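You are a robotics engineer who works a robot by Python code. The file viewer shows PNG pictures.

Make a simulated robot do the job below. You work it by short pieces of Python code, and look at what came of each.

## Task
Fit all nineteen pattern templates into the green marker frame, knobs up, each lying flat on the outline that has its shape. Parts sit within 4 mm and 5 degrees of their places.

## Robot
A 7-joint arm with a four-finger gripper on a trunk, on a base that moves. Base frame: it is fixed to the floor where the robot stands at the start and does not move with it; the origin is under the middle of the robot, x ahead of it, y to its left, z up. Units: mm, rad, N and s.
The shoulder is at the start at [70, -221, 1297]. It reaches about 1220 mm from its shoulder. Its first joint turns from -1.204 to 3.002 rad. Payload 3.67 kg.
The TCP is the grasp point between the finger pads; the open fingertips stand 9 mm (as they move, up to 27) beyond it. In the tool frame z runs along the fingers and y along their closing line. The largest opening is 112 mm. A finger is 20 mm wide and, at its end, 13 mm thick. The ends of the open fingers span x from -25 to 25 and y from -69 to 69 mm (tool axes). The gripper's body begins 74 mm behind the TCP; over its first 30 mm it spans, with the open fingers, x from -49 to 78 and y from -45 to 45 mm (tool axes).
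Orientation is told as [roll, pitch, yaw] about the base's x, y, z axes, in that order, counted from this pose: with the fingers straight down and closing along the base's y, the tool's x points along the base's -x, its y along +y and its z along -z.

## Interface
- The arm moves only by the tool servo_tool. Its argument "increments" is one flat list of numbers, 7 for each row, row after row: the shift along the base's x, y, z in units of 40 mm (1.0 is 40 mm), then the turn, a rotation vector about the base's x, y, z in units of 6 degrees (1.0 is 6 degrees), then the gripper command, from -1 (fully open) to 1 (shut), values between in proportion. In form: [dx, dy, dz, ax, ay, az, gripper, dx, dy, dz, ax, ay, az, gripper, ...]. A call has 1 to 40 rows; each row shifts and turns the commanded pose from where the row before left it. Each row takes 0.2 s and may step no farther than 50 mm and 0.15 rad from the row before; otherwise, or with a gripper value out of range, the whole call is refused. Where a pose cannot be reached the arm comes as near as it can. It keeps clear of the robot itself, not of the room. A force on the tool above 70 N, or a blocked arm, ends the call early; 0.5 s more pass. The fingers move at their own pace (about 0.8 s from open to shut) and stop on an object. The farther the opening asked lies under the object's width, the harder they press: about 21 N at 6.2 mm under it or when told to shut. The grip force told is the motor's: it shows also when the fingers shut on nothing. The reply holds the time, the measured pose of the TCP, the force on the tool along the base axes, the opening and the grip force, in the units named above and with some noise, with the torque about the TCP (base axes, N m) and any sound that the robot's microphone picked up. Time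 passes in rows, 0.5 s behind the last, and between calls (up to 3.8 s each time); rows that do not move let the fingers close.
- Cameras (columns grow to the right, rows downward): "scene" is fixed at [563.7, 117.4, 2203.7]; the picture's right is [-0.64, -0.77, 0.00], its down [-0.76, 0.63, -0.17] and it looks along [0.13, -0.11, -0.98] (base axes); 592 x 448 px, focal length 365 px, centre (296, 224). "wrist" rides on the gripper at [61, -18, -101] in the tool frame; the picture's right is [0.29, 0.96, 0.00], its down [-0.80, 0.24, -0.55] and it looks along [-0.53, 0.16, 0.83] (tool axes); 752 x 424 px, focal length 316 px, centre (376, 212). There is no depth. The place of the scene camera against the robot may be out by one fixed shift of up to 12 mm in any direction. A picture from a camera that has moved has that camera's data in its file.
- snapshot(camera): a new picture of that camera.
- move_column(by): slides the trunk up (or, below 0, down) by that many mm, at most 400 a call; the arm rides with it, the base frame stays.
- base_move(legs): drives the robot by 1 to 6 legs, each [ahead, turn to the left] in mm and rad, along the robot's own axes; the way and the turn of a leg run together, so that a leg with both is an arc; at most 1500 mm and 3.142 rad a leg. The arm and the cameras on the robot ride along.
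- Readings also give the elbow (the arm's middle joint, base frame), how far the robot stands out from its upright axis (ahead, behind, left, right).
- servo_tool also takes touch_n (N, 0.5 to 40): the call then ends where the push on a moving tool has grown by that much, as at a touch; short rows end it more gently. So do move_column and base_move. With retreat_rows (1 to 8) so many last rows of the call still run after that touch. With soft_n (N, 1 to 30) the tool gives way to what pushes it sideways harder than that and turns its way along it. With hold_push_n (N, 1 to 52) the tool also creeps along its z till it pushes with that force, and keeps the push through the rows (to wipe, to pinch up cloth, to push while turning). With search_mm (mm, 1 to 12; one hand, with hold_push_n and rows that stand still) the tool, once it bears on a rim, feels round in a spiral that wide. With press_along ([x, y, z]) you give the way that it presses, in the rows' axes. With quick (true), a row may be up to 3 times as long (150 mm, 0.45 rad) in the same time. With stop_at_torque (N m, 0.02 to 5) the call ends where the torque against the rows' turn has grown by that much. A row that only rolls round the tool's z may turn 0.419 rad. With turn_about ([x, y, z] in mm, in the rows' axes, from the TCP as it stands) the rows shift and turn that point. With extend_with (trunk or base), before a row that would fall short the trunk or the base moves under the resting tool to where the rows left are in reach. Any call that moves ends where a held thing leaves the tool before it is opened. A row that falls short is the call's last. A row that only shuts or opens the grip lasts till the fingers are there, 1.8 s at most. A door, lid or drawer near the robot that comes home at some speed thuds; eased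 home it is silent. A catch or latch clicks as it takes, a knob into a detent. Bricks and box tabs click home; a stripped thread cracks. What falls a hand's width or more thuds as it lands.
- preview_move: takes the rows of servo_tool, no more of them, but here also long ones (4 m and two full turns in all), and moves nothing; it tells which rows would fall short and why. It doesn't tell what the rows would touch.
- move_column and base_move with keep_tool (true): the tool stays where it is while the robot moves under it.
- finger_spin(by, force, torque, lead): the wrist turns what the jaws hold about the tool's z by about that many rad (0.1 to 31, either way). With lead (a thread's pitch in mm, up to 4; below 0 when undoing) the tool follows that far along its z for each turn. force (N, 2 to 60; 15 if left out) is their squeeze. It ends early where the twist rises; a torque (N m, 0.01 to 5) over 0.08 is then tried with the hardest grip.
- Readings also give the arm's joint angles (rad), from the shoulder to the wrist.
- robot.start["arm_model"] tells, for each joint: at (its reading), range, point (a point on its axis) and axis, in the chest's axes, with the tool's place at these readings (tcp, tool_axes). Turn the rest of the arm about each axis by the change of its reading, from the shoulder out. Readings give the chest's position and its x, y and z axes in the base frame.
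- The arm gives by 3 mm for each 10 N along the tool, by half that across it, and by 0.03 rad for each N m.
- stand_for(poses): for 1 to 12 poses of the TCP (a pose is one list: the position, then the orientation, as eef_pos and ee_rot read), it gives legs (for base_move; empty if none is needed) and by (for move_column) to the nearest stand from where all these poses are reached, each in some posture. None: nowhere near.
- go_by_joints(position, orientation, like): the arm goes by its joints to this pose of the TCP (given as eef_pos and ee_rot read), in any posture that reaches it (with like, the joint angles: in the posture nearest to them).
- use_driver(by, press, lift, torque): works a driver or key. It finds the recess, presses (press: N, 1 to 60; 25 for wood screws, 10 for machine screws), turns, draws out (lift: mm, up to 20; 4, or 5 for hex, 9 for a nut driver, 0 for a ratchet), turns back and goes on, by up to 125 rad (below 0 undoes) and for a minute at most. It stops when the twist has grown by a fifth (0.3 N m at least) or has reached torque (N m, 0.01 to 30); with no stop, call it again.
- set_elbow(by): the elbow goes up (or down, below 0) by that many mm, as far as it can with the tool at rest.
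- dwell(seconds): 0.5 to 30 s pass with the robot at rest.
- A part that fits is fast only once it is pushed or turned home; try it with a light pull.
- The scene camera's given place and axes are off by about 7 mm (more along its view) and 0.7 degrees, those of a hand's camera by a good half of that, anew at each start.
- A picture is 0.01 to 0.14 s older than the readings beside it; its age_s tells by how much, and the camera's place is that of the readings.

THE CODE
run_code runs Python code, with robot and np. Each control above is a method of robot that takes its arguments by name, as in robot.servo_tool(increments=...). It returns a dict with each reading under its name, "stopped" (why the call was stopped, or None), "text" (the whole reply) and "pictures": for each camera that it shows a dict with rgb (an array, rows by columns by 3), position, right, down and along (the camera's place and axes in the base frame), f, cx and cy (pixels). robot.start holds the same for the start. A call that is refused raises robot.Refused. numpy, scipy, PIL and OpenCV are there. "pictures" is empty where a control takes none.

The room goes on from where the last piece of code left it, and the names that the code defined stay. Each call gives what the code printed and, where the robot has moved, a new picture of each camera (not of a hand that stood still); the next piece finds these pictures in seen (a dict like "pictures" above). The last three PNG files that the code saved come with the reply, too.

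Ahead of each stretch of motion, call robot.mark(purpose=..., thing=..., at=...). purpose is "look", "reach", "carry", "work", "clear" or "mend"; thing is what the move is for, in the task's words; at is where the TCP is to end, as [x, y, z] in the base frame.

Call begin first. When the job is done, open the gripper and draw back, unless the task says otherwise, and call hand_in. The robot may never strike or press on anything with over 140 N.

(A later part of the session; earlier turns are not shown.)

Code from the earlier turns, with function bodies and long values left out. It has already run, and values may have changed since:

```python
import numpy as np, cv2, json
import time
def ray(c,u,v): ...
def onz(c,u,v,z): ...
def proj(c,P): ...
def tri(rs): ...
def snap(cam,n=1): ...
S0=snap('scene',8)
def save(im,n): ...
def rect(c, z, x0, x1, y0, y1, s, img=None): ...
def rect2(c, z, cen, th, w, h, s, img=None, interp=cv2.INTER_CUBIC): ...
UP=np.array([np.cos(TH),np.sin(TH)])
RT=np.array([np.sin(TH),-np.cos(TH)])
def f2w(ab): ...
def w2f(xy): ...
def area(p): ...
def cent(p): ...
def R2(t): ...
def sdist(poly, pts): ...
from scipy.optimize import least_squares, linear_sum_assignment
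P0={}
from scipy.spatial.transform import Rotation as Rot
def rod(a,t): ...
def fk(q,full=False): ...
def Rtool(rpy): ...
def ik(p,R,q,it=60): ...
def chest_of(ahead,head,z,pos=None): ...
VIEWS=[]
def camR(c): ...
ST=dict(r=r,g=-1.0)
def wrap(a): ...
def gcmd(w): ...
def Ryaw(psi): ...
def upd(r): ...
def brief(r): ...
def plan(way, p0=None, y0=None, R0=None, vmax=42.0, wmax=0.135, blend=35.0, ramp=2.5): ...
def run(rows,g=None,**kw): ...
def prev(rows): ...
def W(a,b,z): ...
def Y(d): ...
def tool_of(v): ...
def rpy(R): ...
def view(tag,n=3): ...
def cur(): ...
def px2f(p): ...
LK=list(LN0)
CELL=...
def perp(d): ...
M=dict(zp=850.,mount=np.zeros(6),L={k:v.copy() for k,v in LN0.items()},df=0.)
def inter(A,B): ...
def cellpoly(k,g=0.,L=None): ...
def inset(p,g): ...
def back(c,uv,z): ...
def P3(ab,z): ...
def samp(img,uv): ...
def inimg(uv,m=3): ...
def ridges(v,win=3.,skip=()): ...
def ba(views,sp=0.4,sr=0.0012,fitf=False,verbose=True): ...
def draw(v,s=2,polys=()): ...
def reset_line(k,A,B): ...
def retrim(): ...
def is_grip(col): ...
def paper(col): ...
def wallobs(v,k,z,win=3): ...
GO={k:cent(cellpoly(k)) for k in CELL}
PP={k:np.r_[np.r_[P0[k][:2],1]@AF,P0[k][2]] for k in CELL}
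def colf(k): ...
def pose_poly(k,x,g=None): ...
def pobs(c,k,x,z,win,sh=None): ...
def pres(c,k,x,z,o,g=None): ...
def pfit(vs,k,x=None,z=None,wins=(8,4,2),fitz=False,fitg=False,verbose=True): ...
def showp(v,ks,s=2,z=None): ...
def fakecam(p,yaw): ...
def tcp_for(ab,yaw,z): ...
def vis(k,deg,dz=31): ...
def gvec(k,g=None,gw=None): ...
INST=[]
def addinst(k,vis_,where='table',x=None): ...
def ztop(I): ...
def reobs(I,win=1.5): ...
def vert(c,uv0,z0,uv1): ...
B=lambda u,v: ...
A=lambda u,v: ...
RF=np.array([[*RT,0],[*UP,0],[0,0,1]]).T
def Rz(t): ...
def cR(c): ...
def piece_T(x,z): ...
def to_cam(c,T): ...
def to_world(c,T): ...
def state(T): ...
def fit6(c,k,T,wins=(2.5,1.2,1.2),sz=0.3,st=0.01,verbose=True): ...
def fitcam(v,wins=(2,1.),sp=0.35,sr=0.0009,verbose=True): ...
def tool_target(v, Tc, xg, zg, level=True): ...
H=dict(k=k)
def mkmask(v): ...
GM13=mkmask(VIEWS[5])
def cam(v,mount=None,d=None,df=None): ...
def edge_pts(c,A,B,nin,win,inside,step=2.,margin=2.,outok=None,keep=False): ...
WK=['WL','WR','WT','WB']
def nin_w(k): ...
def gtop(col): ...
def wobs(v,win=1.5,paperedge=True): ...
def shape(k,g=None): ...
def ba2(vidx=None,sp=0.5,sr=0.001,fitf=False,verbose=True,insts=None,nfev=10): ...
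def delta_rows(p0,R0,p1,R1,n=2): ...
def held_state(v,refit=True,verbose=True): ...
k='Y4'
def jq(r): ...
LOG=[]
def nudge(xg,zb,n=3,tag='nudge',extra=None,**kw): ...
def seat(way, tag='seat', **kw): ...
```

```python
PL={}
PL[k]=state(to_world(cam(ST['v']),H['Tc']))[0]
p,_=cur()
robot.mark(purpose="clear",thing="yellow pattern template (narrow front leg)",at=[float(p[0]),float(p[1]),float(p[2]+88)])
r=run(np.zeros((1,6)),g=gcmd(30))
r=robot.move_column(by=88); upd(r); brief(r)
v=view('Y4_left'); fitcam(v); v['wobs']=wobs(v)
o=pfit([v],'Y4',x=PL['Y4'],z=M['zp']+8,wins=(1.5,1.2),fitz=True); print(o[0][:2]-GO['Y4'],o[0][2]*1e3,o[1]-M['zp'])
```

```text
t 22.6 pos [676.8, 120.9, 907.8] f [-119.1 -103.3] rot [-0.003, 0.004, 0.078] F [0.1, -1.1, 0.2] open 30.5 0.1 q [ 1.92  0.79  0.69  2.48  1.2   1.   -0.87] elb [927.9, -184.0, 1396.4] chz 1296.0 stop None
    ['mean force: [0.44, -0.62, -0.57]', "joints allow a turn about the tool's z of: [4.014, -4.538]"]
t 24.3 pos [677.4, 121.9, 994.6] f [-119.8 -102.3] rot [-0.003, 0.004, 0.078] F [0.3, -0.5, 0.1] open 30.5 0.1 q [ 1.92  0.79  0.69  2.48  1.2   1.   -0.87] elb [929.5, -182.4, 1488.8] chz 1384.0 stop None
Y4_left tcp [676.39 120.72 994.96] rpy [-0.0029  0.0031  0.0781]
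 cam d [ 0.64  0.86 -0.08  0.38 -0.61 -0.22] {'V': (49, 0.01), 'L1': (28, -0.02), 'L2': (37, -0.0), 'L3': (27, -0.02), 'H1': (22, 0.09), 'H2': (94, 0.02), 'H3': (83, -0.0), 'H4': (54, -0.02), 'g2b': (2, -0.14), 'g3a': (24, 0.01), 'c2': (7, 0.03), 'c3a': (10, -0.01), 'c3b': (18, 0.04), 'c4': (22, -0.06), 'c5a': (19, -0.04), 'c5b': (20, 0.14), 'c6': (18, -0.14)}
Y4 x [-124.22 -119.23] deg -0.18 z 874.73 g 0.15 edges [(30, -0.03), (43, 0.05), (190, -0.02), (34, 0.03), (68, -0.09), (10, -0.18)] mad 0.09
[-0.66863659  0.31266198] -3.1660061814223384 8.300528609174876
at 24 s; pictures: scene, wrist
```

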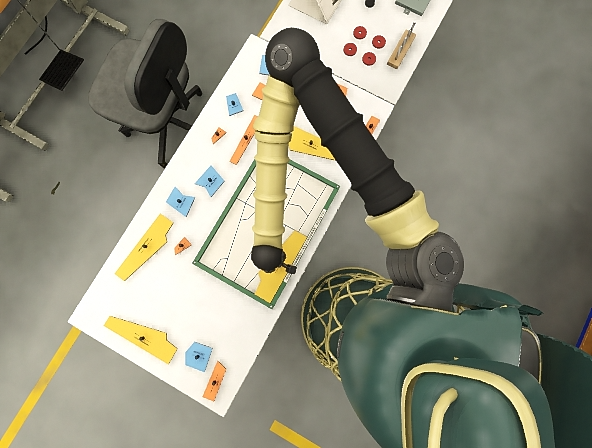

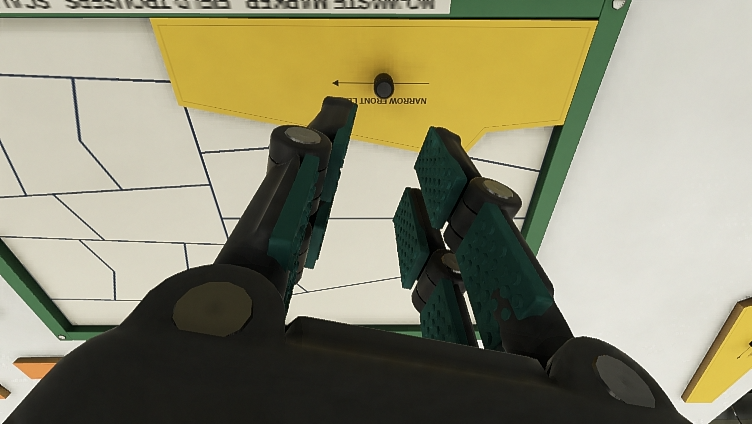

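```python
iv=len(VIEWS)-1
addinst('Y4',[iv],'frame',o[0])
for i in range(7,iv+1): VIEWS[i]['wobs']=wobs(VIEWS[i])
VID=[0,1,2,3,4,6,iv-1,iv]
for win in [1.5]:
    for I in INST: reobs(I,1.5)
    ba2(VID,sp=0.8,sr=0.001)
print(INST[-1]['x'][:2]-GO['Y4'],INST[-1]['x'][2])
for I in INST[:6]: PP[I['k']]=I['x'].copy()
c=cam(v); save(np.vstack([cv2.resize(v['rgb'][0:135,500:640],None,fx=8,fy=8,interpolation=cv2.INTER_CUBIC)[:,:1120],cv2.resize(v['rgb'][0:40,130:270],None,fx=8,fy=8,interpolation=cv2.INTER_CUBIC)]),'a.png')
# scene camera: fit its pose to the outline map and the known templates
def scam(y):
    Rc=Rot.from_rotvec(y[3:]*1e-3).as_matrix()@camR(S0); return dict(position=S0['position']+y[:3],right=Rc[:,0],down=Rc[:,1],along=Rc[:,2],f=S0['f'],cx=S0['cx'],cy=S0['cy'],rgb=S0['rgb'])
KN={I['k']:I['x'] for I in INST[:7]}
for kk,vs in [('O3',[0]),('B4',[0])]: KN[kk]=pfit([VIEWS[i] for i in vs],kk,wins=(4,2,2))[0]
for kk,vs in [('Y2',[0,1]),('B6',[1]),('G2',[1]),('Y1',[0]),('B3',[0])]:
    o_=pfit([VIEWS[i] for i in vs],kk,wins=(6,4,2,2))
uv0={kk:proj(S0,P3(P0[kk][:2],858))+0.0 for kk in CELL}
s_=least_squares(lambda y:np.r_[np.concatenate([(proj(scam(y),P3(KN[kk][:2],M['zt']))-uv0[kk])/0.2 for kk in KN]),y[:3]/10,y[3:]/12],np.zeros(6)); print(s_.x.round(1),s_.fun.round(1))
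SC_=scam(s_.x)
for kk in CELL:
    ab=w2f(back(SC_,uv0[kk],M['zt'])); print(kk,ab.round(1),np.degrees(P0[kk][2]).round(1),(KN[kk][:2].round(1),np.degrees(KN[kk][2]).round(1)) if kk in KN else '')
    PP[kk]=KN[kk].copy() if kk in KN else np.r_[ab,P0[kk][2]]
```

```text
{'zp': (866.56, 1.12), 'zt': (869.26, 1.12), 'th': (8.77, 0.14), 'g': (0.33, 0.05), 'df': (-0.0, 0.01), 'hw': (0.77, 0.13), 'wo': (0.8, 0.16), 'wh': (8.38, 0.12)} mount [-2.99 -0.53 -0.02 -5.39 -0.73 -0.26] sd [0.62 0.64 1.   0.41 0.44 2.11]
   0 v0 (484, 0.044) (418, 0.081) [-0.22  0.25  0.5   0.08  1.07  1.1 ] {'WTt': (38, -0.02), 'WLt': (75, 0.1), 'WBt': (7, 0.41), 'WLp': (74, -0.13), 'WTp': (82, -0.0), 'WBp': (36, -0.14)}
   1 v1 (537, 0.045) (361, 0.123) [-0.56  0.18 -0.8   0.37 -0.59 -0.22] {'WRp': (72, -0.09), 'WTt': (160, 0.06), 'WLt': (66, -0.09), 'WLp': (64, 0.09), 'WTp': (164, -0.11), 'WRt': (64, 0.09)}
   2 v2 (397, 0.056) (296, 0.086) [ 0.6   0.2  -0.26  1.14 -0.02 -0.84] {'WTp': (49, -0.04), 'WTt': (46, 0.11), 'WBp': (118, -0.15), 'WBt': (13, 0.33)}
   3 Y4_hover (20, 0.037) (605, 0.124) [-0.17  0.16 -0.24 -0.7   1.27  0.27] {'WLt': (37, -0.11)}
   4 Y4_down (0, 0) (501, 0.113) [-0.1  -0.18 -0.25 -0.53 -0.33 -0.14] {}
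   6 Y4_over (281, 0.061) (0, 0) [-0.42 -1.05  0.52 -0.98  0.51  0.19] {'WRp': (4, -0.24), 'WLp': (51, 0.22), 'WLt': (61, -0.26)}
   10 Y4_seat (263, 0.074) (0, 0) [ 0.58 -0.09  0.51  0.25 -0.85 -0.01] {'WLp': (61, 0.22), 'WLt': (122, -0.07)}
   11 Y4_left (534, 0.055) (377, 0.161) [ 0.29  0.56  0.01 -0.01  0.35 -0.36] {'WRp': (46, -0.16), 'WTt': (8, 0.09), 'WLt': (89, -0.03), 'WLp': (40, 0.16), 'WTp': (10, -0.28), 'WRt': (40, 0.27)}
[-0.78717928  0.21367252] -0.0033939550377279533
O3 x [431.87 241.49] deg -90.64 z 869.26 g 0.32 edges [(37, 0.05), (14, 0.06), (33, 0.03), (10, 0.02)] mad 0.12
B4 x [547.18 299.18] deg -68.37 z 869.26 g 0.32 edges [(0, None), (26, 0.11), (26, -0.02), (15, 0.1), (0, None)] mad 0.15
Y2 x [337.01   2.35] deg 93.08 z 869.26 g 0.33 edges [(42, -0.09), (0, None), (45, -0.11), (26, 0.01), (13, -0.0), (0, None)] mad 0.11
B6 x [489.94  25.75] deg -22.08 z 869.26 g 0.33 edges [(11, 0.01), (0, None), (7, -0.05), (10, -0.01)] mad 0.11
G2 x [573.42 168.2 ] deg 85.62 z 869.26 g 0.33 edges [(14, 0.12), (5, 0.04), (8, 0.15), (10, 0.06)] mad 0.15
Y1 x [-570.98  173.2 ] deg 90.07 z 869.26 g 0.33 edges [(0, None), (8, 0.03), (8, 0.11), (5, -0.12), (3, 0.0), (0, None)] mad 0.15
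B3 x [-531.83  -25.43] deg -78.41 z 869.26 g 0.33 edges [(10, 0.11), (7, -0.04), (6, 0.37), (0, None), (0, None)] mad 0.18
[  8.6  -7.4 -13.4   9.9   7.5  -1.3] [ 0.1  0.9  0.8 -0.   1.2 -1.1 -1.  -0.1  0.6  0.6 -0.6  0.1 -0.4 -1.
 -0.6 -0.6 -0.   1.1  0.9 -0.7 -1.3  0.8  0.6 -0.1]
Y1 [-571.2  172.8] 90.3 
G1 [461.6 -81.7] 27.4 
Y2 [338.    3.4] 93.3 
G2 [573.1 168.7] 86.1 
Y3 [-298.   338.3] -5.3 (array([-298.2,  338.7]), np.float64(-5.3))
G3 [195.9 330.4] -4.9 (array([195.6, 331.1]), np.float64(-5.9))
G4 [-231.3  225.3] 162.0 (array([-231.9,  224.9]), np.float64(162.8))
Y4 [-403.2   66.4] -97.2 (array([-402.8,   67. ]), np.float64(-97.0))
O1 [ 506.2 -163.9] 179.0 
O2 [-574.  -120.7] -170.8 
B1 [333.8 342.6] 142.2 
B2 [ 28.2 262.4] 172.8 (array([ 28.5, 261.9]), np.float64(172.7))
B3 [-531.4  -26.4] -78.0 
O3 [431.7 240.8] -90.8 (array([431.9, 241.5]), np.float64(-90.6))
O4 [582.5  19.9] 86.6 
B4 [548.  299.7] -68.1 (array([547.2, 299.2]), np.float64(-68.4))
B5 [-95.  319.5] -175.7 (array([-95.2, 318.9]), np.float64(-176.2))
B6 [492.2  26.4] -21.9 
O5 [235.8 228. ] -176.5 (array([237. , 227.6]), np.float64(-176.7))
at 24 s; pictures: a.png
```

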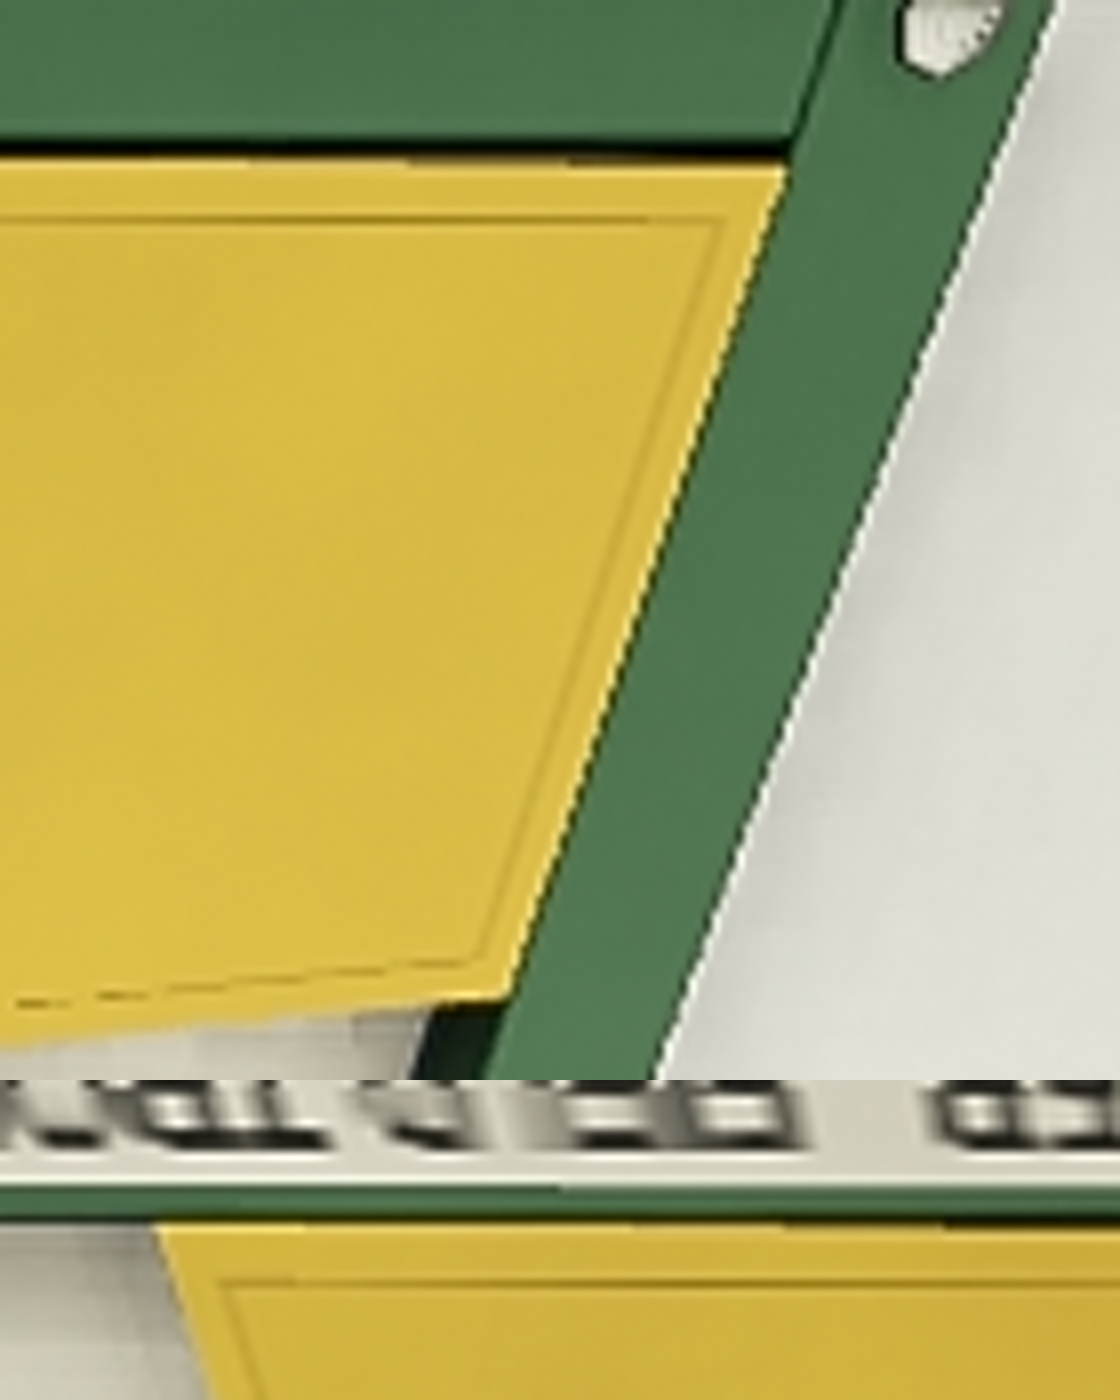

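```python
M['th']=8.6; M['wo']=0.55
PL={'Y4':INST[-1]['x'].copy()}; H=dict(k=None)
def zf(): return M['zp']+M['th']
def silhouette(c,k,T,m):
    sh=shape(k); top=np.c_[sh,np.zeros(len(sh))]@T[0].T+T[1]; bot=top-8*T[0][:,2]
    if (((np.vstack([top,bot])-c['position'])@c['along'])<5).any(): return
    a,b=proj(c,top),proj(c,bot); f=lambda q:np.round(q-.5).astype(np.int32)
    cv2.fillPoly(m,[f(a)],1)
    for i in range(len(a)): cv2.fillPoly(m,[f(np.array([a[i-1],a[i],b[i],b[i-1]]))],1)
def knobmask(c,P,m):
    t=np.linspace(0,2*np.pi,12); ring=np.c_[7*np.cos(t),7*np.sin(t),0*t]; Q=np.vstack([P+ring,P+ring+[0,0,18.5]])
    if (((Q-c['position'])@c['along'])<5).any(): return
    cv2.fillConvexPoly(m,cv2.convexHull(np.round(proj(c,Q)).astype(np.int32)),1)
def occl(c,held=None):
    m=np.zeros((424,752),np.uint8)
    if held is not None: silhouette(c,*held,m)
    for kk,x in PL.items(): knobmask(c,P3(x[:2],zf()),m)
    m=cv2.dilate(m,np.ones((9,9)))>0
    return m|c['mask'] if c.get('mask') is not None else m
def scene_fit(v,wins=(2.5,1.2),sp=0.9,sr=0.0009,spl=0.35,verbose=True,update=True,loose=()):
    N=np.array([perp(M['L'][k][1]-M['L'][k][0]) for k in LK]); E=np.array([M['L'][k][0] for k in LK]); SC=np.array([1,1,1,1e-3,1e-3,1e-3])
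    sw=np.array([np.sign(nin_w(k)@N[i]) if k[0]=='W' else 0 for i,k in enumerate(LK)])
    ks=list(PL); X0=np.array([PL[k] for k in ks]); X=X0.copy(); y0=np.zeros(6); v['d']=np.zeros(6)
    rad=np.array([np.linalg.norm(shape(k),axis=1).max() for k in ks]); SH=[shape(k) for k in ks]
    sg=np.array([1.5 if k in loose else spl for k in ks])
    for win in wins:
        c=cam(v); c['mask']=occl(c,(H['k'],to_world(c,H['Tc'])) if H['k'] else None)
        o=ridges(v,win); o=o[~c['mask'][o[:,2].astype(int),o[:,1].astype(int)]]; v['obs']=o; li=o[:,0].astype(int)
        wo=[]
        for k in WK:
            A,B=M['L'][k]; n=nin_w(k); n3=np.r_[n[0]*RT+n[1]*UP,0]; z=M['zp']+M['wh']
            wo+=[(LK.index(k),*q,1) for q in edge_pts(c,P3(A-n*0.8,z),P3(B-n*0.8,z),-n3,win,gtop,margin=6,step=3)]
        wo=np.array(wo).reshape(-1,5); wi=wo[:,0].astype(int); v['wobs']=wo
        po=[pobs(c,k,x,zf(),min(win,1.8)) for k,x in zip(ks,X)]; act=[i for i in range(len(ks)) if len(po[i])>=6]
        def parts(y):
            cc=cam(v,d=y[:6]*SC)
            r1=((w2f(back(cc,o[:,1:3],M['zp']))-E[li])*N[li]).sum(1)
            r2=((w2f(back(cc,wo[:,1:3],M['zp']+M['wh']))-E[wi])*N[wi]).sum(1)*sw[wi]+0.8
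            r3=[]
            for j,i in enumerate(act):
                x=X0[i]+y[6+3*j:9+3*j]*[1,1,1/rad[i]]; q=(w2f(back(cc,po[i][:,1:3],zf()))-x[:2])@R2(x[2]); e=np.roll(SH[i],-1,0)-SH[i]; n=np.c_[e[:,1],-e[:,0]]/np.linalg.norm(e,axis=1)[:,None]; ii=po[i][:,0].astype(int)
                r3.append(((q-SH[i][ii])*n[ii]).sum(1))
            return r1,r2,r3
        def res(y):
            r1,r2,r3=parts(y); rr=np.concatenate([r1*o[:,3]/0.5,r2*wo[:,3]/1.0]+[r*po[i][:,3]/1.0 for r,i in zip(r3,act)]); rr=rr/(1+(rr/(0.7*win))**2)**.25
            return np.r_[rr,y[:3]/sp,y[3:6]*1e-3/sr,y[6:]/np.repeat(sg[act],3)]
        s=least_squares(res,np.r_[y0,np.concatenate([(X[i]-X0[i])*[1,1,rad[i]] for i in act]+[[]])],max_nfev=12); y0=s.x[:6]; v['d']=y0*SC
        for j,i in enumerate(act): X[i]=X0[i]+s.x[6+3*j:9+3*j]*[1,1,1/rad[i]]
    r1,r2,r3=parts(s.x); md=lambda a:round(float(np.median(np.abs(a))),2) if len(a) else None
    if verbose:
        print(' cam d',y0.round(2),'lines',len(r1),md(r1),'walls',{LK[i]:(int((wi==i).sum()),round(float(np.median(r2[wi==i])),2)) for i in np.unique(wi)})
        print(' placed',' '.join('%s(%.1f,%.1f,%.0f|n%d e%.2f)'%(ks[i],*(X[i][:2]-GO[ks[i]]),X[i][2]*1e3,len(r),md(r)) for r,i in zip(r3,act)))
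    v['po']={ks[i]:po[i] for i in act}
    if update:
        for i in act: PL[ks[i]]=X[i]
    return {k:x for k,x in zip(ks,X)}
def clear_of(k,x,detail=False):
    p=pose_poly(k,x); out={}
    for w in WK:
        d=((p-M['L'][w][0])@nin_w(w)).min()+M['wo']
        if d<30: out[w]=d
    for kk,xx in PL.items():
        if kk==k or np.linalg.norm(xx[:2]-x[:2])>300: continue
        q=pose_poly(kk,xx); dens=lambda a:np.vstack([a+(np.roll(a,-1,0)-a)*t for t in (0,.05,.5,.95)])
        d=min(sdist(q,dens(p)).min(),sdist(p,dens(q)).min())
        if d<30: out[kk]=d
    return {a:round(float(b),2) for a,b in out.items() if b<6} if detail else min(out.values())
def fingers_clear(ab,deg,others,w=31):
    h=np.array([-np.sin(np.radians(deg)),np.cos(np.radians(deg))]); n=perp(h); box=np.array([ab-10*h-w*n,ab+40*h-w*n,ab+40*h+w*n,ab-10*h+w*n])
    return (sdist(box,np.array(others)).min()-6.3) if len(others) else 99
ORDER=['G4','Y1','G1','Y3','Y2','G3','G2','O1','O2','B3','B2','B1','O4','O3','O5','B4','B5','B6']
GM=GM13
chest=np.array(ST['r']['chest position']); Rch=np.array(ST['r']['chest axes']).T
def psic(ab):
    p=Rch.T@(P3(ab,930)-chest); q=jq(ST['r']).copy(); p0,_=fk(q); best=-17.
    for t in np.linspace(0,1,12)[1:]:
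        q,e=ik(p0+(p-p0)*t,Rch.T@Ryaw(Y(best)),q); best+=np.degrees(q[6]); q[6]=0
    return best,e,q
for kk in ORDER:
    a,b=psic(PP[kk][:2]),psic(GO[kk]); print(kk,'pick c',round(a[0]),round(a[1],3),a[2].round(2),'place c',round(b[0]),round(b[1],3),b[2].round(2))
```

```text
G4 pick c -107 0.0 [1.74 0.54 0.84 1.62 1.71 0.93 0.  ] place c -62 0.0 [1.75 0.55 0.79 2.26 1.22 0.96 0.  ]
Y1 pick c -101 0.0 [1.56 0.   1.05 1.15 1.79 1.1  0.  ] place c -95 0.0 [1.84 0.74 0.7  1.99 1.48 0.87 0.  ]
G1 pick c -171 0.0 [2.05 2.24 0.9  1.99 1.19 1.45 0.  ] place c -83 0.0 [1.79 0.58 0.79 2.   1.45 0.9  0.  ]
Y3 pick c -122 0.0 [1.62 0.38 0.94 1.2  1.87 1.03 0.  ] place c -74 0.0 [1.84 0.79 0.65 2.3  1.18 0.91 0.  ]
Y2 pick c -153 0.0 [2.25 2.04 0.64 2.05 1.17 1.44 0.  ] place c -85 0.0 [1.86 0.79 0.65 2.16 1.32 0.88 0.  ]
G3 pick c -152 0.0 [1.84 1.01 0.64 1.39 1.9  0.92 0.  ] place c -79 0.0 [1.92 1.03 0.48 2.43 1.03 0.94 0.  ]
G2 pick c -182 0.0 [2.67 1.74 0.2  1.28 1.5  1.27 0.  ] place c -101 0.0 [1.95 0.97 0.55 2.1  1.39 0.86 0.  ]
O1 pick c -178 0.0 [1.9  2.38 1.01 2.01 1.21 1.39 0.  ] place c -114 0.0 [2.   1.06 0.5  2.   1.47 0.86 0.  ]
O2 pick c -62 0.0 [ 1.6  -0.06  1.07  1.71  1.53  1.07  0.  ] place c -127 0.0 [2.14 1.26 0.37 1.97 1.47 0.91 0.  ]
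B3 pick c -72 0.0 [1.63 0.06 1.03 1.67 1.58 1.03 0.  ] place c -126 0.0 [2.31 1.45 0.25 2.09 1.33 1.03 0.  ]
B2 pick c -128 0.0 [1.86 0.89 0.66 1.66 1.73 0.88 0.  ] place c -113 0.0 [2.12 1.22 0.37 2.13 1.35 0.91 0.  ]
B1 pick c -168 0.0 [1.83 1.09 0.6  1.21 2.02 0.94 0.  ] place c -105 0.0 [2.02 1.08 0.47 2.13 1.36 0.87 0.  ]
O4 pick c -183 0.0 [2.22 2.06 0.83 1.59 1.28 1.43 0.  ] place c -127 0.0 [2.42 1.74 0.25 2.22 1.17 1.29 0.  ]
O3 pick c -170 0.0 [2.1  1.32 0.36 1.37 1.89 0.93 0.  ] place c -102 0.0 [2.11 1.22 0.35 2.28 1.2  0.93 0.  ]
O5 pick c -145 0.0 [2.04 1.19 0.46 1.66 1.71 0.9  0.  ] place c -116 0.0 [2.33 1.89 0.22 2.5  0.94 1.41 0.  ]
B4 pick c -194 0.0 [1.8  1.2  0.49 0.93 2.25 0.98 0.  ] place c -92 0.0 [2.07 1.23 0.33 2.42 1.05 0.96 0.  ]
B5 pick c -126 0.0 [1.74 0.68 0.8  1.46 1.82 0.94 0.  ] place c -116 0.0 [2.37 1.72 0.2  2.39 1.06 1.27 0.  ]
B6 pick c -172 0.0 [2.24 2.06 0.77 1.76 1.24 1.44 0.  ] place c -132 0.0 [2.25 1.99 0.46 2.35 1.05 1.44 0.  ]
at 24 s; pictures: none, as the robot has not moved
```

```python
PSC={kk:(psic(PP[kk][:2])[0],psic(GO[kk])[0]) for kk in ORDER}
def refvis(k,deg,placed):
    c=fakecam(tcp_for(GO[k],Y(deg),zf()+14+32),Y(deg)); m=np.zeros((424,752),np.uint8); silhouette(c,k,piece_T(np.r_[GO[k],0],zf()+14),m); m=(cv2.dilate(m,np.ones((9,9)))>0)|GM13
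    Hs=np.diag([1/.9**2]*3+[1/1e-3**2]*3); segs=[]
    for kk in CELL:
        p=cellpoly(kk)
        for i,l in enumerate(CELL[kk]): segs.append((p[i],p[(i+1)%len(p)],0.5 if l[0]=='W' else (0.05 if kk in placed else 0.5)))
    for A,B,w in segs:
        l=np.linalg.norm(B-A); P=P3(A+(np.arange(3,l-3,4.)/l)[:,None]*(B-A),M['zp']); n=perp(B-A); n3=np.r_[n[0]*RT+n[1]*UP,0]
        dep=(P-c['position'])@c['along']; uv=proj(c,P); ok=inimg(uv,5)&(dep>20); ok[ok]=~m[uv[ok,1].astype(int),uv[ok,0].astype(int)]
        if not ok.any(): continue
        d=P[ok]-c['position']; nn=n3-np.outer((d@n3)/d[:,2],[0,0,1]); J=np.c_[nn,np.cross(P[ok]-P3(GO[k],M['zp']),nn)]*(316/dep[ok])[:,None]/np.linalg.norm(nn,axis=1)[:,None]
        Hs+=J.T@J*w/1.0**2
    return np.sqrt(np.trace(np.linalg.inv(Hs)[:2,:2]))
def plan_yaws(order,y_prev,p_prev,placed):
    placed=list(placed); degs=np.arange(-330,100,10)+3; best={y_prev:(0,[])}; table=[k for k in CELL if k not in placed]
    for k in order:
        table.remove(k); opts=[]; rot=np.degrees(PP[k][2]); cache={}
        for dp in degs:
            if abs(dp-PSC[k][1])>140: continue
            if dp%360 not in cache: cache[dp%360]=(vis(k,dp)[0],refvis(k,dp,placed),fingers_clear(GO[k],dp,[GO[j] for j in placed]))
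            e,rv,fc=cache[dp%360]
            if fc<6 or (k=='O5' and abs(dp+17)>15): continue
            for dk in (dp+rot-360,dp+rot,dp+rot+360):
                if abs(dk-PSC[k][0])>135 or fingers_clear(PP[k][:2],dk,[PP[j][:2] for j in table])<6: continue
                opts.append((dk,dp,max(abs(dk-dp)/7.7,np.linalg.norm(PP[k][:2]-GO[k])/42)+0.2*abs(dk-dp)/7.7+60*e+40*rv,round(e,2),round(rv,2),round(fc)))
        nb={}
        for dk,dp,cst,e,rv,fc in opts:
            for yp,(c0,path) in best.items():
                t=c0+cst+max(abs(dk-yp)/7.7,np.linalg.norm(PP[k][:2]-p_prev)/42)+0.2*abs(dk-yp)/7.7
                if dp not in nb or t<nb[dp][0]: nb[dp]=(t,path+[(k,round(dk),int(dp),float(e),float(rv),fc)])
        best=nb; placed.append(k); p_prev=GO[k]
    return min(best.values())
t=time.time(); cst,path=plan_yaws(ORDER,-17,GO['Y4'],['Y4']); print(cst,time.time()-t)
for p_ in path: print(p_)
YAW={p_[0]:p_[1:3] for p_ in path}
```

```text
982.2003732204478 16.06070613861084
('G4', -4, -167, 0.31, 0.22, 57)
('Y1', -107, -197, 0.15, 0.21, 156)
('G1', -170, -197, 0.35, 0.25, 74)
('Y3', -202, -197, 0.14, 0.2, 35)
('Y2', -104, -197, 0.14, 0.25, 21)
('G3', -193, -187, 0.33, 0.18, 70)
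('G2', -131, -217, 0.34, 0.13, 57)
('O1', -198, -17, 0.24, 0.15, 51)
('O2', -18, -207, 0.21, 0.2, 57)
('B3', -205, -127, 0.31, 0.15, 38)
('B2', -194, -7, 0.21, 0.19, 22)
('B1', -85, -227, 0.38, 0.17, 7)
('O4', -150, -237, 0.25, 0.19, 27)
('O3', -298, -207, 0.21, 0.2, 45)
('O5', -204, -27, 0.17, 0.22, 81)
('B4', -85, -17, 0.31, 0.22, 27)
('B5', 7, -177, 0.24, 0.26, 16)
('B6', -139, -117, 0.22, 0.22, 40)
at 24 s; pictures: none, as the robot has not moved
```

```python
def plan(way,p0=None,y0=None,R0=None,vmax=42.,wmax=0.135,blend=50.,ramp=2.2,zw=2.4,Rend=None):
    if p0 is None: p0,R0=cur(); y0=ST['yaw']
    K=np.array([[*p0,y0]]+[[*p,y] for p,y in way],float)
    def ln(d): return np.maximum(np.linalg.norm(d[...,:3]*[1,1,zw],axis=-1),np.abs(d[...,3])*vmax/wmax)
    pts=[K[0]]
    for i in range(1,len(K)-1):
        la,lb=ln(K[i]-K[i-1]),ln(K[i+1]-K[i])
        A=K[i]+(K[i-1]-K[i])*min(0.5,blend/max(la,1e-6)); B=K[i]+(K[i+1]-K[i])*min(0.5,blend/max(lb,1e-6))
        for t in np.linspace(0,1,9): pts.append((1-t)**2*A+2*t*(1-t)*K[i]+t*t*B)
    pts.append(K[-1]); pts=np.array(pts)
    S=np.r_[0,np.cumsum(ln(np.diff(pts,axis=0))+1e-9)]; n=1
    while True:
        w=np.minimum(1,np.minimum(np.arange(n)+1.2,n-np.arange(n)-0.3)/ramp)
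        if w.sum()*vmax>=S[-1]: break
        n+=1
    s=np.r_[0,np.cumsum(w)]/w.sum()*S[-1]
    Q=np.stack([np.interp(s,S,pts[:,j]) for j in range(4)],1)
    t0=Rot.from_matrix(Ryaw(y0).T@R0).as_rotvec(); t1=np.zeros(3) if Rend is None else Rot.from_matrix(Ryaw(K[-1,3]).T@Rend).as_rotvec()
    Rs=[Ryaw(q[3])@Rot.from_rotvec(t0+(t1-t0)*si/S[-1]).as_matrix() for q,si in zip(Q,s)]
    rows=[np.r_[(Q[i+1,:3]-Q[i,:3])/40,Rot.from_matrix(Rs[i+1]@Rs[i].T).as_rotvec()/np.radians(6)] for i in range(n)]
    return np.array(rows),Q
def true_tool(v):
    p,R=tool_of(v); d=v.get('d',np.zeros(6)); return p+d[:3],Rot.from_rotvec(d[3:]).as_matrix()@R
def cur():
    if ST.get('v') is not None and ST['v']['r'] is ST['r']: return true_tool(ST['v'])
    r=ST['r']; return np.array(r['eef_pos'],float)+[0,0,1.0],Rtool(r['ee_rot'])
NAME={k:{'Y':'yellow leg','G':'small orange','O':'orange','B':'blue'}[k[0]]+' pattern template' for k in CELL}
def fl(p): return [float(x) for x in p]
def checked(rows):
    t=prev(rows)
    if 'every row' not in t: raise RuntimeError(t)
ZG=901.6; ZT=952.
def reach(k,leave=None):
    yaw=Y(YAW[k][0]); p,_=cur(); pg=tcp_for(PP[k][:2],yaw,ZG)
    way=[(np.r_[p[:2],ZT],ST['yaw'])] if p[2]<ZT-15 else []
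    rows,Q=plan(way+[(np.r_[pg[:2],ZT],yaw),(pg,yaw)]); checked(rows)
    robot.mark(purpose="reach",thing=NAME[k],at=fl(pg))
    g=np.full(len(rows),gcmd(30)); g[:3]=ST['g']
    r=run(rows,g=g); v=view(k+'_down')
    if r['stopped']: raise RuntimeError('stopped')
    o=pfit([v],k,wins=(5,2.5,1.2,1.2)); p,R=tool_of(v); kt=R.T@(P3(o[0][:2],M['zt'])-p); print(' knob in tool',kt.round(1)); PP[k]=o[0]
    return kt
def grip(k):
    r=run(np.zeros((1,6)),g=gcmd(4)); v=view(k+'_grip')
    assert 10<r['opening']<14.5 and r['finger_force']>10
    o=pfit([v],k,wins=(3,1.5,1.2),verbose=False); c=cam(v)
    H.update(k=k,Tc=to_cam(c,fit6(c,k,piece_T(o[0],M['zt']),sz=1.0,st=0.003)),rot=o[0][2])
def carry(k,off,zb=14.,th=0.,zc=962.):
    v=ST['v']; pg,Rg=tool_target(v,H['Tc'],np.r_[GO[k]+off,th],zf()+zb); p,_=cur()
    yg=Y(YAW[k][1]); yg+=wrap(rpy(Rg)[2]-yg)
    rows,Q=plan([(np.r_[p[:2],zc],ST['yaw']),(np.r_[pg[:2],zc],yg),(pg,yg)],Rend=Rg); checked(rows)
    robot.mark(purpose="carry",thing=NAME[k],at=fl(pg-[0,0,zb]))
    r=run(rows)
    if r['stopped']: raise RuntimeError('stopped')
    return look('over')
def held_state(v,refit=True,verbose=True):
    k=H['k']; c=cam(v); Tw=to_world(c,H['Tc'])
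    if refit: Tw=fit6(c,k,Tw,sz=0.15,st=0.006,verbose=verbose); H['Tc']=to_cam(c,Tw)
    return state(Tw)
def look(tag,**kw):
    k=H['k']; v=view(k+'_'+tag); v['held']=k; held_state(v); scene_fit(v,**kw); x,z,tl=held_state(v,False); H['x']=x; H['zb']=z-zf()
    print(' HELD',k,'off',(x[:2]-GO[k]).round(2),'mrad',round(x[2]*1e3,1),'height',round(z-zf(),2),'tilt',(tl*1e3).round(1),'clear',clear_of(k,x,True))
    return x,z-zf()
def seat(way,tag='seat',**kw):
    v=ST['v']; k=H['k']; p,R=tool_of(v); rows=[]; x0,z0=H['x'],H['zb']
    for w in way:
        pg,Rg=tool_target(v,H['Tc'],np.r_[GO[k]+w[:2],w[4] if len(w)>4 else 0],zf()+w[2]); rows.append(delta_rows(p,R,pg,Rg,w[3])); p,R=pg,Rg
    r=run(np.vstack(rows),**kw); x,z=look(tag); F=np.array(r['contact_force'])
    want=np.r_[GO[k]+w[:2]-x0[:2],w[2]-z0,((w[4] if len(w)>4 else 0)-x0[2])*1e3]; got=np.r_[x[:2]-x0[:2],z-z0,(x[2]-x0[2])*1e3]
    print(' want',want.round(2),'err',(got-want).round(2),'F(a,b,z)',(RF.T@F).round(1)); LOG.append((k,want,got,RF.T@F)); return x,z
def release(w=30):
    k=H['k']; p,_=cur(); robot.mark(purpose="clear",thing=NAME[k],at=fl(np.r_[p[:2],ZT]))
    PL[k]=H['x'].copy(); H['k']=None
    return run(np.zeros((1,6)),g=gcmd(w))
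def best_entry(k,final,need=2.0,rng=((-3,16),(-16,16)),step=0.5):
    best=None
    for a in np.arange(rng[0][0],rng[0][1]+.01,step):
        for b in np.arange(rng[1][0],rng[1][1]+.01,step):
            c=clear_of(k,np.r_[GO[k]+[a,b],0]); sc=min(c,need)*20-np.hypot(a-final[0],b-final[1])
            if best is None or sc>best[0]: best=(sc,a,b,c)
    return np.array(best[1:3]),best[3]
kt=reach('G4')
```

```text
t 27.3 pos [956.9, 348.2, 898.4] f [-230.3  239.9] rot [0.001, 0.005, 0.301] F [-0.3, -0.7, -0.7] open 30.5 0.1 q [ 1.68  0.52  0.85  1.55  1.71  0.91 -1.84] elb [932.9, -34.0, 1410.8] chz 1387.0 stop None
    ["joints allow a turn about the tool's z of: [5.411, -1.047]"]
G4_down tcp [956.63 347.82 899.65] rpy [0.0031 0.0051 0.3009]
G4 x [-230.99  226.6 ] deg 162.68 z 869.26 g 0.33 edges [(11, -0.01), (3, -0.0), (0, None), (0, None)] mad 0.02
 knob in tool [12.8 -0.  30.4]
at 27 s; pictures: scene, wrist
```

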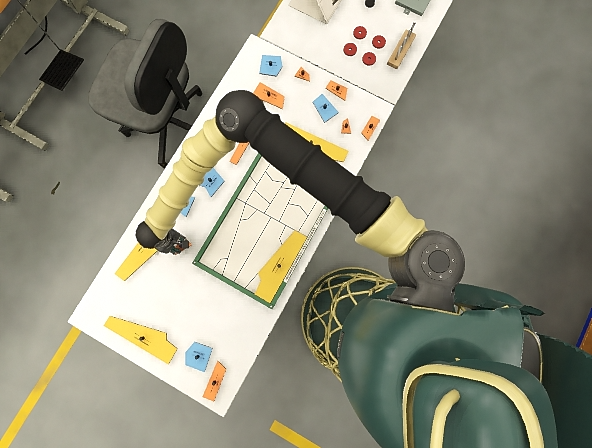

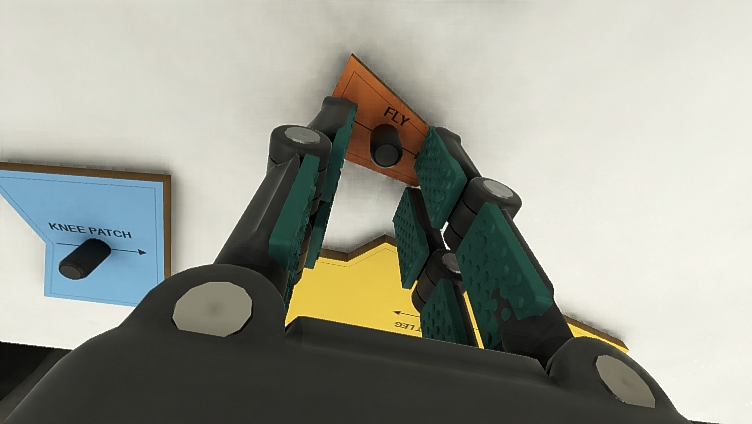

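```python
v=ST['v']; im=v['rgb']
for uv in [(352,66),(360,90),(370,110),(405,135),(360,150),(400,170),(410,175),(365,65),(385,85),(400,103),(100,166),(168,200),(60,200),(340,290)]: print(uv,im[uv[1],uv[0]].round())
c=cam(v)
z=cv2.resize(im[40:200,310:450],None,fx=7,fy=7,interpolation=cv2.INTER_CUBIC)*1.2
save(z,'a.png')
```

```text
(352, 66) [162.  91.  45.]
(360, 90) [133.  70.  32.]
(370, 110) [110.  57.  27.]
(405, 135) [82. 41. 21.]
(360, 150) [96. 54. 32.]
(400, 170) [100.  54.  29.]
(410, 175) [89. 49. 27.]
(365, 65) [85. 76. 61.]
(385, 85) [55. 39. 19.]
(400, 103) [117.  61.  29.]
(100, 166) [93. 91. 81.]
(168, 200) [84. 64. 37.]
(60, 200) [109. 153. 181.]
(340, 290) [210. 181.  69.]
at 27 s; pictures: a.png
```

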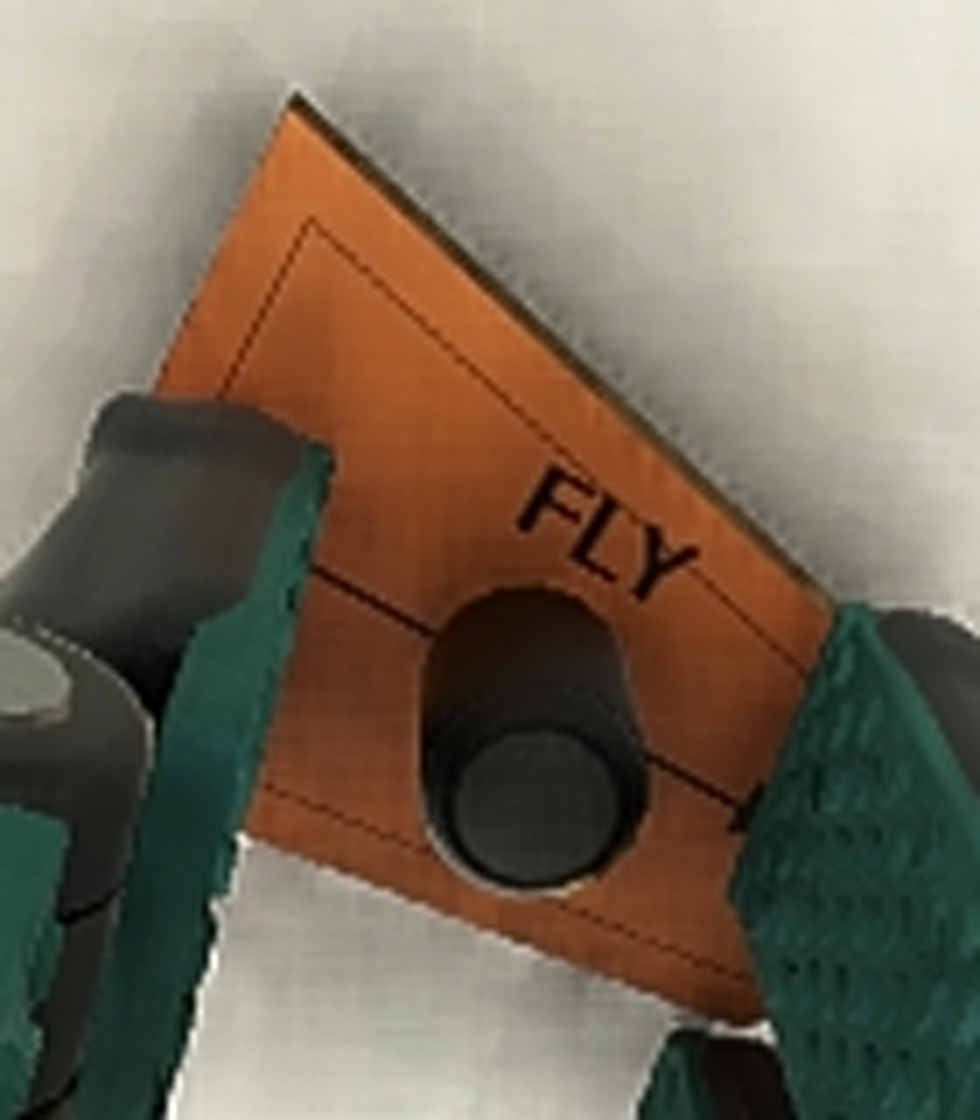

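```python
def colf(k):
    def f(col):
        r,g,b=col.T
        if k[0]=='Y': return ((r>140)&(g>0.78*r)&(b<0.62*r)&(g<1.05*r))|((r>90)&(g>0.76*r)&(b<0.36*r)&(g<1.05*r))
        if k[0]=='B': return (b>65)&(r<0.8*b)&(g>0.7*b)&(g<0.98*b)
        return ((r>150)&(g<0.76*r)&(g>0.42*r)&(b<0.55*r))|((r>70)&(g<0.63*r)&(b<0.47*r))
    return f
k='G4'
o=pfit([v],k,wins=(3,1.5,1.2)); PP[k]=o[0]
grip(k)
t=time.time(); print(best_entry(k,(-0.5,0),rng=((-2,4),(-1,8))),time.time()-t)
```

```text
G4 x [-230.96  226.47] deg 162.85 z 869.26 g 0.33 edges [(21, -0.01), (10, -0.01), (20, -0.03), (0, None)] mad 0.03
t 27.8 pos [956.7, 348.0, 897.9] f [-230.2  239.6] rot [0.001, 0.007, 0.301] F [-0.8, -0.3, 0.7] open 13.2 15.6 q [ 1.68  0.52  0.85  1.55  1.71  0.91 -1.84] elb [932.9, -34.0, 1410.8] chz 1387.0 stop None
    ['mean force: [0.36, 0.05, 0.04]', "joints allow a turn about the tool's z of: [5.411, -1.047]"]
G4_grip tcp [956.51 347.61 899.13] rpy [0.0033 0.0054 0.3006]
 inhand G4 shift [ 0.07  0.01 -0.4 ] rot mrad [-0.   0.2 -0.6] edges [(28, 0.0), (23, -0.0), (0, None), (1, -0.16)] mad 0.04
(array([1.5, 6. ]), np.float64(2.1556034017353167)) 0.486875057220459
at 28 s; pictures: scene, wrist
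```

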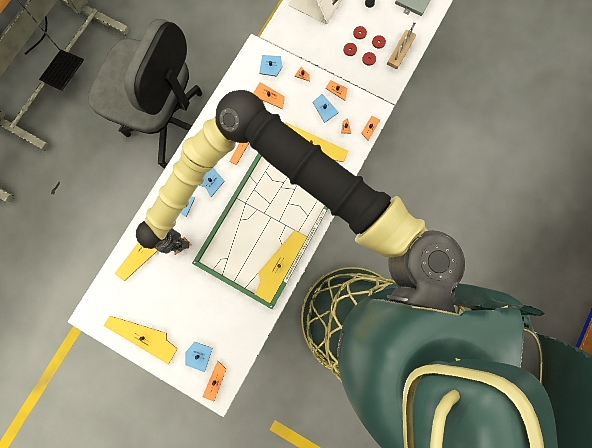

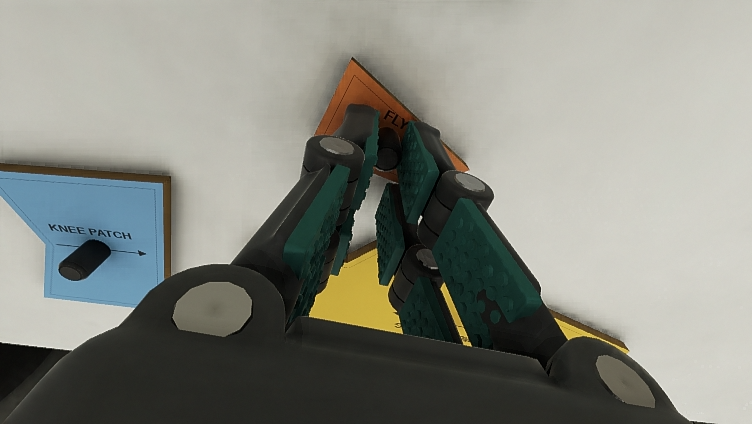

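```python
def table_fit(v,k,wins=(3,1.5,1.2),sp=0.8,sr=0.0009,verbose=True):
    SC=np.array([1,1,1,1e-3,1e-3,1e-3]); ks=[kk for kk in CELL if kk not in PL and np.linalg.norm(PP[kk][:2]-PP[k][:2])<330]
    X0=np.array([PP[kk] for kk in ks]); X=X0.copy(); y0=np.zeros(6); v['d']=np.zeros(6)
    SH=[shape(kk) for kk in ks]; rad=np.array([np.linalg.norm(s,axis=1).max() for s in SH])
    for win in wins:
        c=cam(v); m=np.zeros((424,752),np.uint8)
        for x in X: knobmask(c,P3(x[:2],M['zt']),m)
        c['mask']=(cv2.dilate(m,np.ones((5,5)))>0)|c['mask']
        po=[pobs(c,kk,x,M['zt'],win) for kk,x in zip(ks,X)]; act=[i for i in range(len(ks)) if len(po[i])>=8]
        def parts(y):
            cc=cam(v,d=y[:6]*SC); r3=[]
            for j,i in enumerate(act):
                x=X0[i]+y[6+3*j:9+3*j]*[1,1,1/rad[i]]; q=(w2f(back(cc,po[i][:,1:3],M['zt']))-x[:2])@R2(x[2]); e=np.roll(SH[i],-1,0)-SH[i]; n=np.c_[e[:,1],-e[:,0]]/np.linalg.norm(e,axis=1)[:,None]; ii=po[i][:,0].astype(int)
                r3.append(((q-SH[i][ii])*n[ii]).sum(1))
            return r3
        def res(y):
            rr=np.concatenate([r*po[i][:,3]/0.8 for r,i in zip(parts(y),act)]); rr=rr/(1+(rr/(0.7*win))**2)**.25
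            return np.r_[rr,y[:3]/sp,y[3:6]*1e-3/sr,y[6:]/1.5]
        s=least_squares(res,np.r_[y0,np.concatenate([(X[i]-X0[i])*[1,1,rad[i]] for i in act])],max_nfev=12); y0=s.x[:6]; v['d']=y0*SC
        for j,i in enumerate(act): X[i]=X0[i]+s.x[6+3*j:9+3*j]*[1,1,1/rad[i]]
    r3=parts(s.x)
    if verbose: print(' cam d',y0.round(2),' '.join('%s(%.1f,%.1f,%.0f|n%d e%.2f)'%(ks[i],*(X[i][:2]-X0[i][:2]),(X[i][2]-X0[i][2])*1e3,len(r),np.median(np.abs(r))) for r,i in zip(r3,act)))
    for i in act: PP[ks[i]]=X[i]
    i=ks.index(k); j=act.index(i); ii=po[i][:,0]
    if verbose: print('  ',k,'edges',[(int((ii==e).sum()),round(float(np.median(r3[j][ii==e])),2) if (ii==e).any() else None) for e in range(len(CELL[k]))])
    return X[i]
ZG=902.6
def reach(k,leave=None):
    yaw=Y(YAW[k][0]); p,_=cur(); pg=tcp_for(PP[k][:2],yaw,ZG)
    way=[(np.r_[p[:2],ZT],ST['yaw'])] if p[2]<ZT-15 else []
    rows,Q=plan(way+[(np.r_[pg[:2],ZT],yaw),(pg,yaw)]); checked(rows)
    robot.mark(purpose="reach",thing=NAME[k],at=fl(pg))
    g=np.full(len(rows),gcmd(30)); g[:3]=ST['g']
    r=run(rows,g=g); v=view(k+'_down')
    if r['stopped']: raise RuntimeError('stopped')
    x=table_fit(v,k,wins=(5,2.5,1.2)); p,R=true_tool(v); kt=R.T@(P3(x[:2],M['zt'])-p); print(' knob in tool',kt.round(1))
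    assert 10<kt[0]<20.5 and abs(kt[1])<4 and 28.5<kt[2]<37
    return kt
def set_held(v,k):
    x=table_fit(v,k); c=cam(v); H.update(k=k,Tc=to_cam(c,piece_T(x,M['zt'])),rot=x[2])
def grip(k):
    r=run(np.zeros((1,6)),g=gcmd(4)); v=view(k+'_grip')
    assert 10<r['opening']<14.5 and r['finger_force']>10
    set_held(v,k)
set_held(ST['v'],'G4')
x,z=carry('G4',[1.5,6.0])
```

```text
cam d [-0.78  0.    0.82 -0.35 -0.42  0.06] Y3(0.3,1.1,-5|n9 e0.10) G4(-0.3,0.4,-2|n53 e0.03) B5(0.9,1.0,-1|n156 e0.08)
   G4 edges [(29, -0.01), (23, 0.02), (0, None), (1, 0.02)]
t 33.7 pos [665.6, 226.2, 921.0] f [-221.3  -75.8] rot [0.0, -0.006, -2.539] F [-0.4, 0.2, 0.3] open 13.2 14.9 q [1.74 0.54 0.78 2.26 1.21 0.94 1.83] elb [937.0, -45.3, 1433.0] chz 1383.2 stop None
    ["joints allow a turn about the tool's z of: [1.222, -6.283]"]
G4_over tcp [664.73 224.86 922.44] rpy [ 0.0032 -0.0062 -2.5356]
 inhand G4 shift [0.07 0.06 0.01] rot mrad [ 0.1 -0.4  5.2] edges [(32, 0.01), (10, 0.0), (0, None), (1, 0.31)] mad 0.09
 cam d [ 1.21  1.4  -0.43  1.63  0.07 -0.81] lines 278 0.03 walls {'WL': (24, -0.14), 'WR': (10, -0.32), 'WB': (3, 0.36)}
 placed Y4(-0.7,1.5,-3|n95 e0.21)
 HELD G4 off [0.16 8.19] mrad 8.0 height 16.05 tilt [  1.9 -10.2] clear {'WL': 0.86, 'Y4': 3.89}
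at 34 s; pictures: scene, wrist
```

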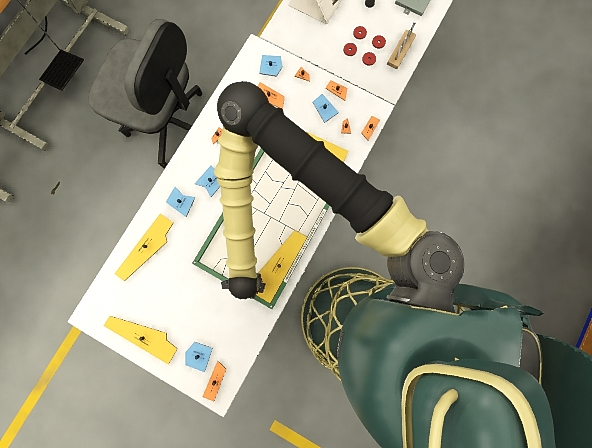

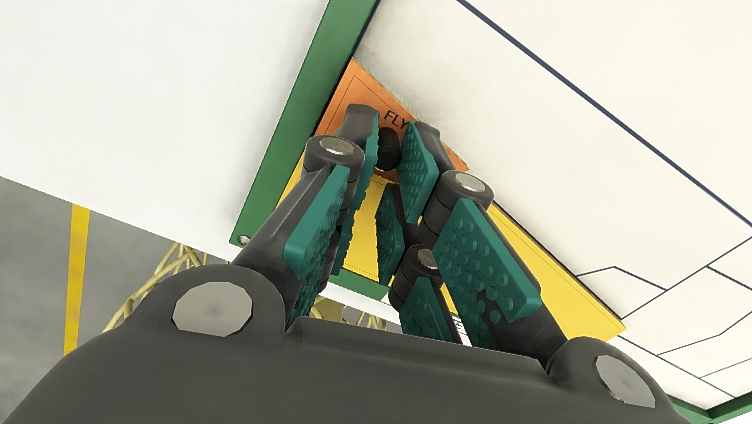

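```python
def overlay(v,s=2.4,box=None):
    c=cam(v); im=cv2.resize(np.clip(v['rgb'],0,255).astype(np.uint8),None,fx=s,fy=s,interpolation=cv2.INTER_CUBIC)
    def dots(o,col):
        for q in o: cv2.circle(im,(int((q[1]*s-.5)*16),int((q[2]*s-.5)*16)),24,col,-1,cv2.LINE_AA,4)
    def poly(P,col):
        if ((P-c['position'])@c['along']>10).all(): cv2.polylines(im,[((proj(c,P)*s-.5)*16).astype(np.int32)],True,col,1,cv2.LINE_AA,4)
    dots(v.get('obs',[]),(255,0,0)); dots(v.get('wobs',[]),(255,0,255))
    for o in v.get('po',{}).values(): dots(o,(0,0,255))
    for kk,x in PL.items(): poly(P3(pose_poly(kk,x),zf()),(0,200,255))
    if H['k']: T=to_world(c,H['Tc']); sh=shape(H['k']); poly(np.c_[sh,0*sh[:,0]]@T[0].T+T[1],(0,255,0))
    return im if box is None else im[int(box[1]*s):int(box[3]*s),int(box[0]*s):int(box[2]*s)]
v=ST['v']; save(overlay(v,3.2,(200,0,752,424)),'a.png')
c=cam(v); o=v['po']['Y4']; rr=pres(c,'Y4',PL['Y4'],zf(),o); print([(int(e),int((o[:,0]==e).sum()),np.median(rr[o[:,0]==e]).round(2)) for e in np.unique(o[:,0])])
o=v['obs']; print({LK[int(e)]:int((o[:,0]==e).sum()) for e in np.unique(o[:,0])})
print(v['rgb'][60,320],v['rgb'][200,255])
```

```text
[(1, 14, np.float64(0.06)), (3, 6, np.float64(0.34)), (4, 75, np.float64(0.17))]
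{'V': 43, 'L2': 94, 'H3': 15, 'H4': 44, 'g3a': 24, 'g3b': 9, 'c5a': 11, 'c5b': 20, 'c6': 18}
[ 78.333336 121.666664  80.      ] [ 77.       126.        80.666664]
at 34 s; pictures: a.png
```

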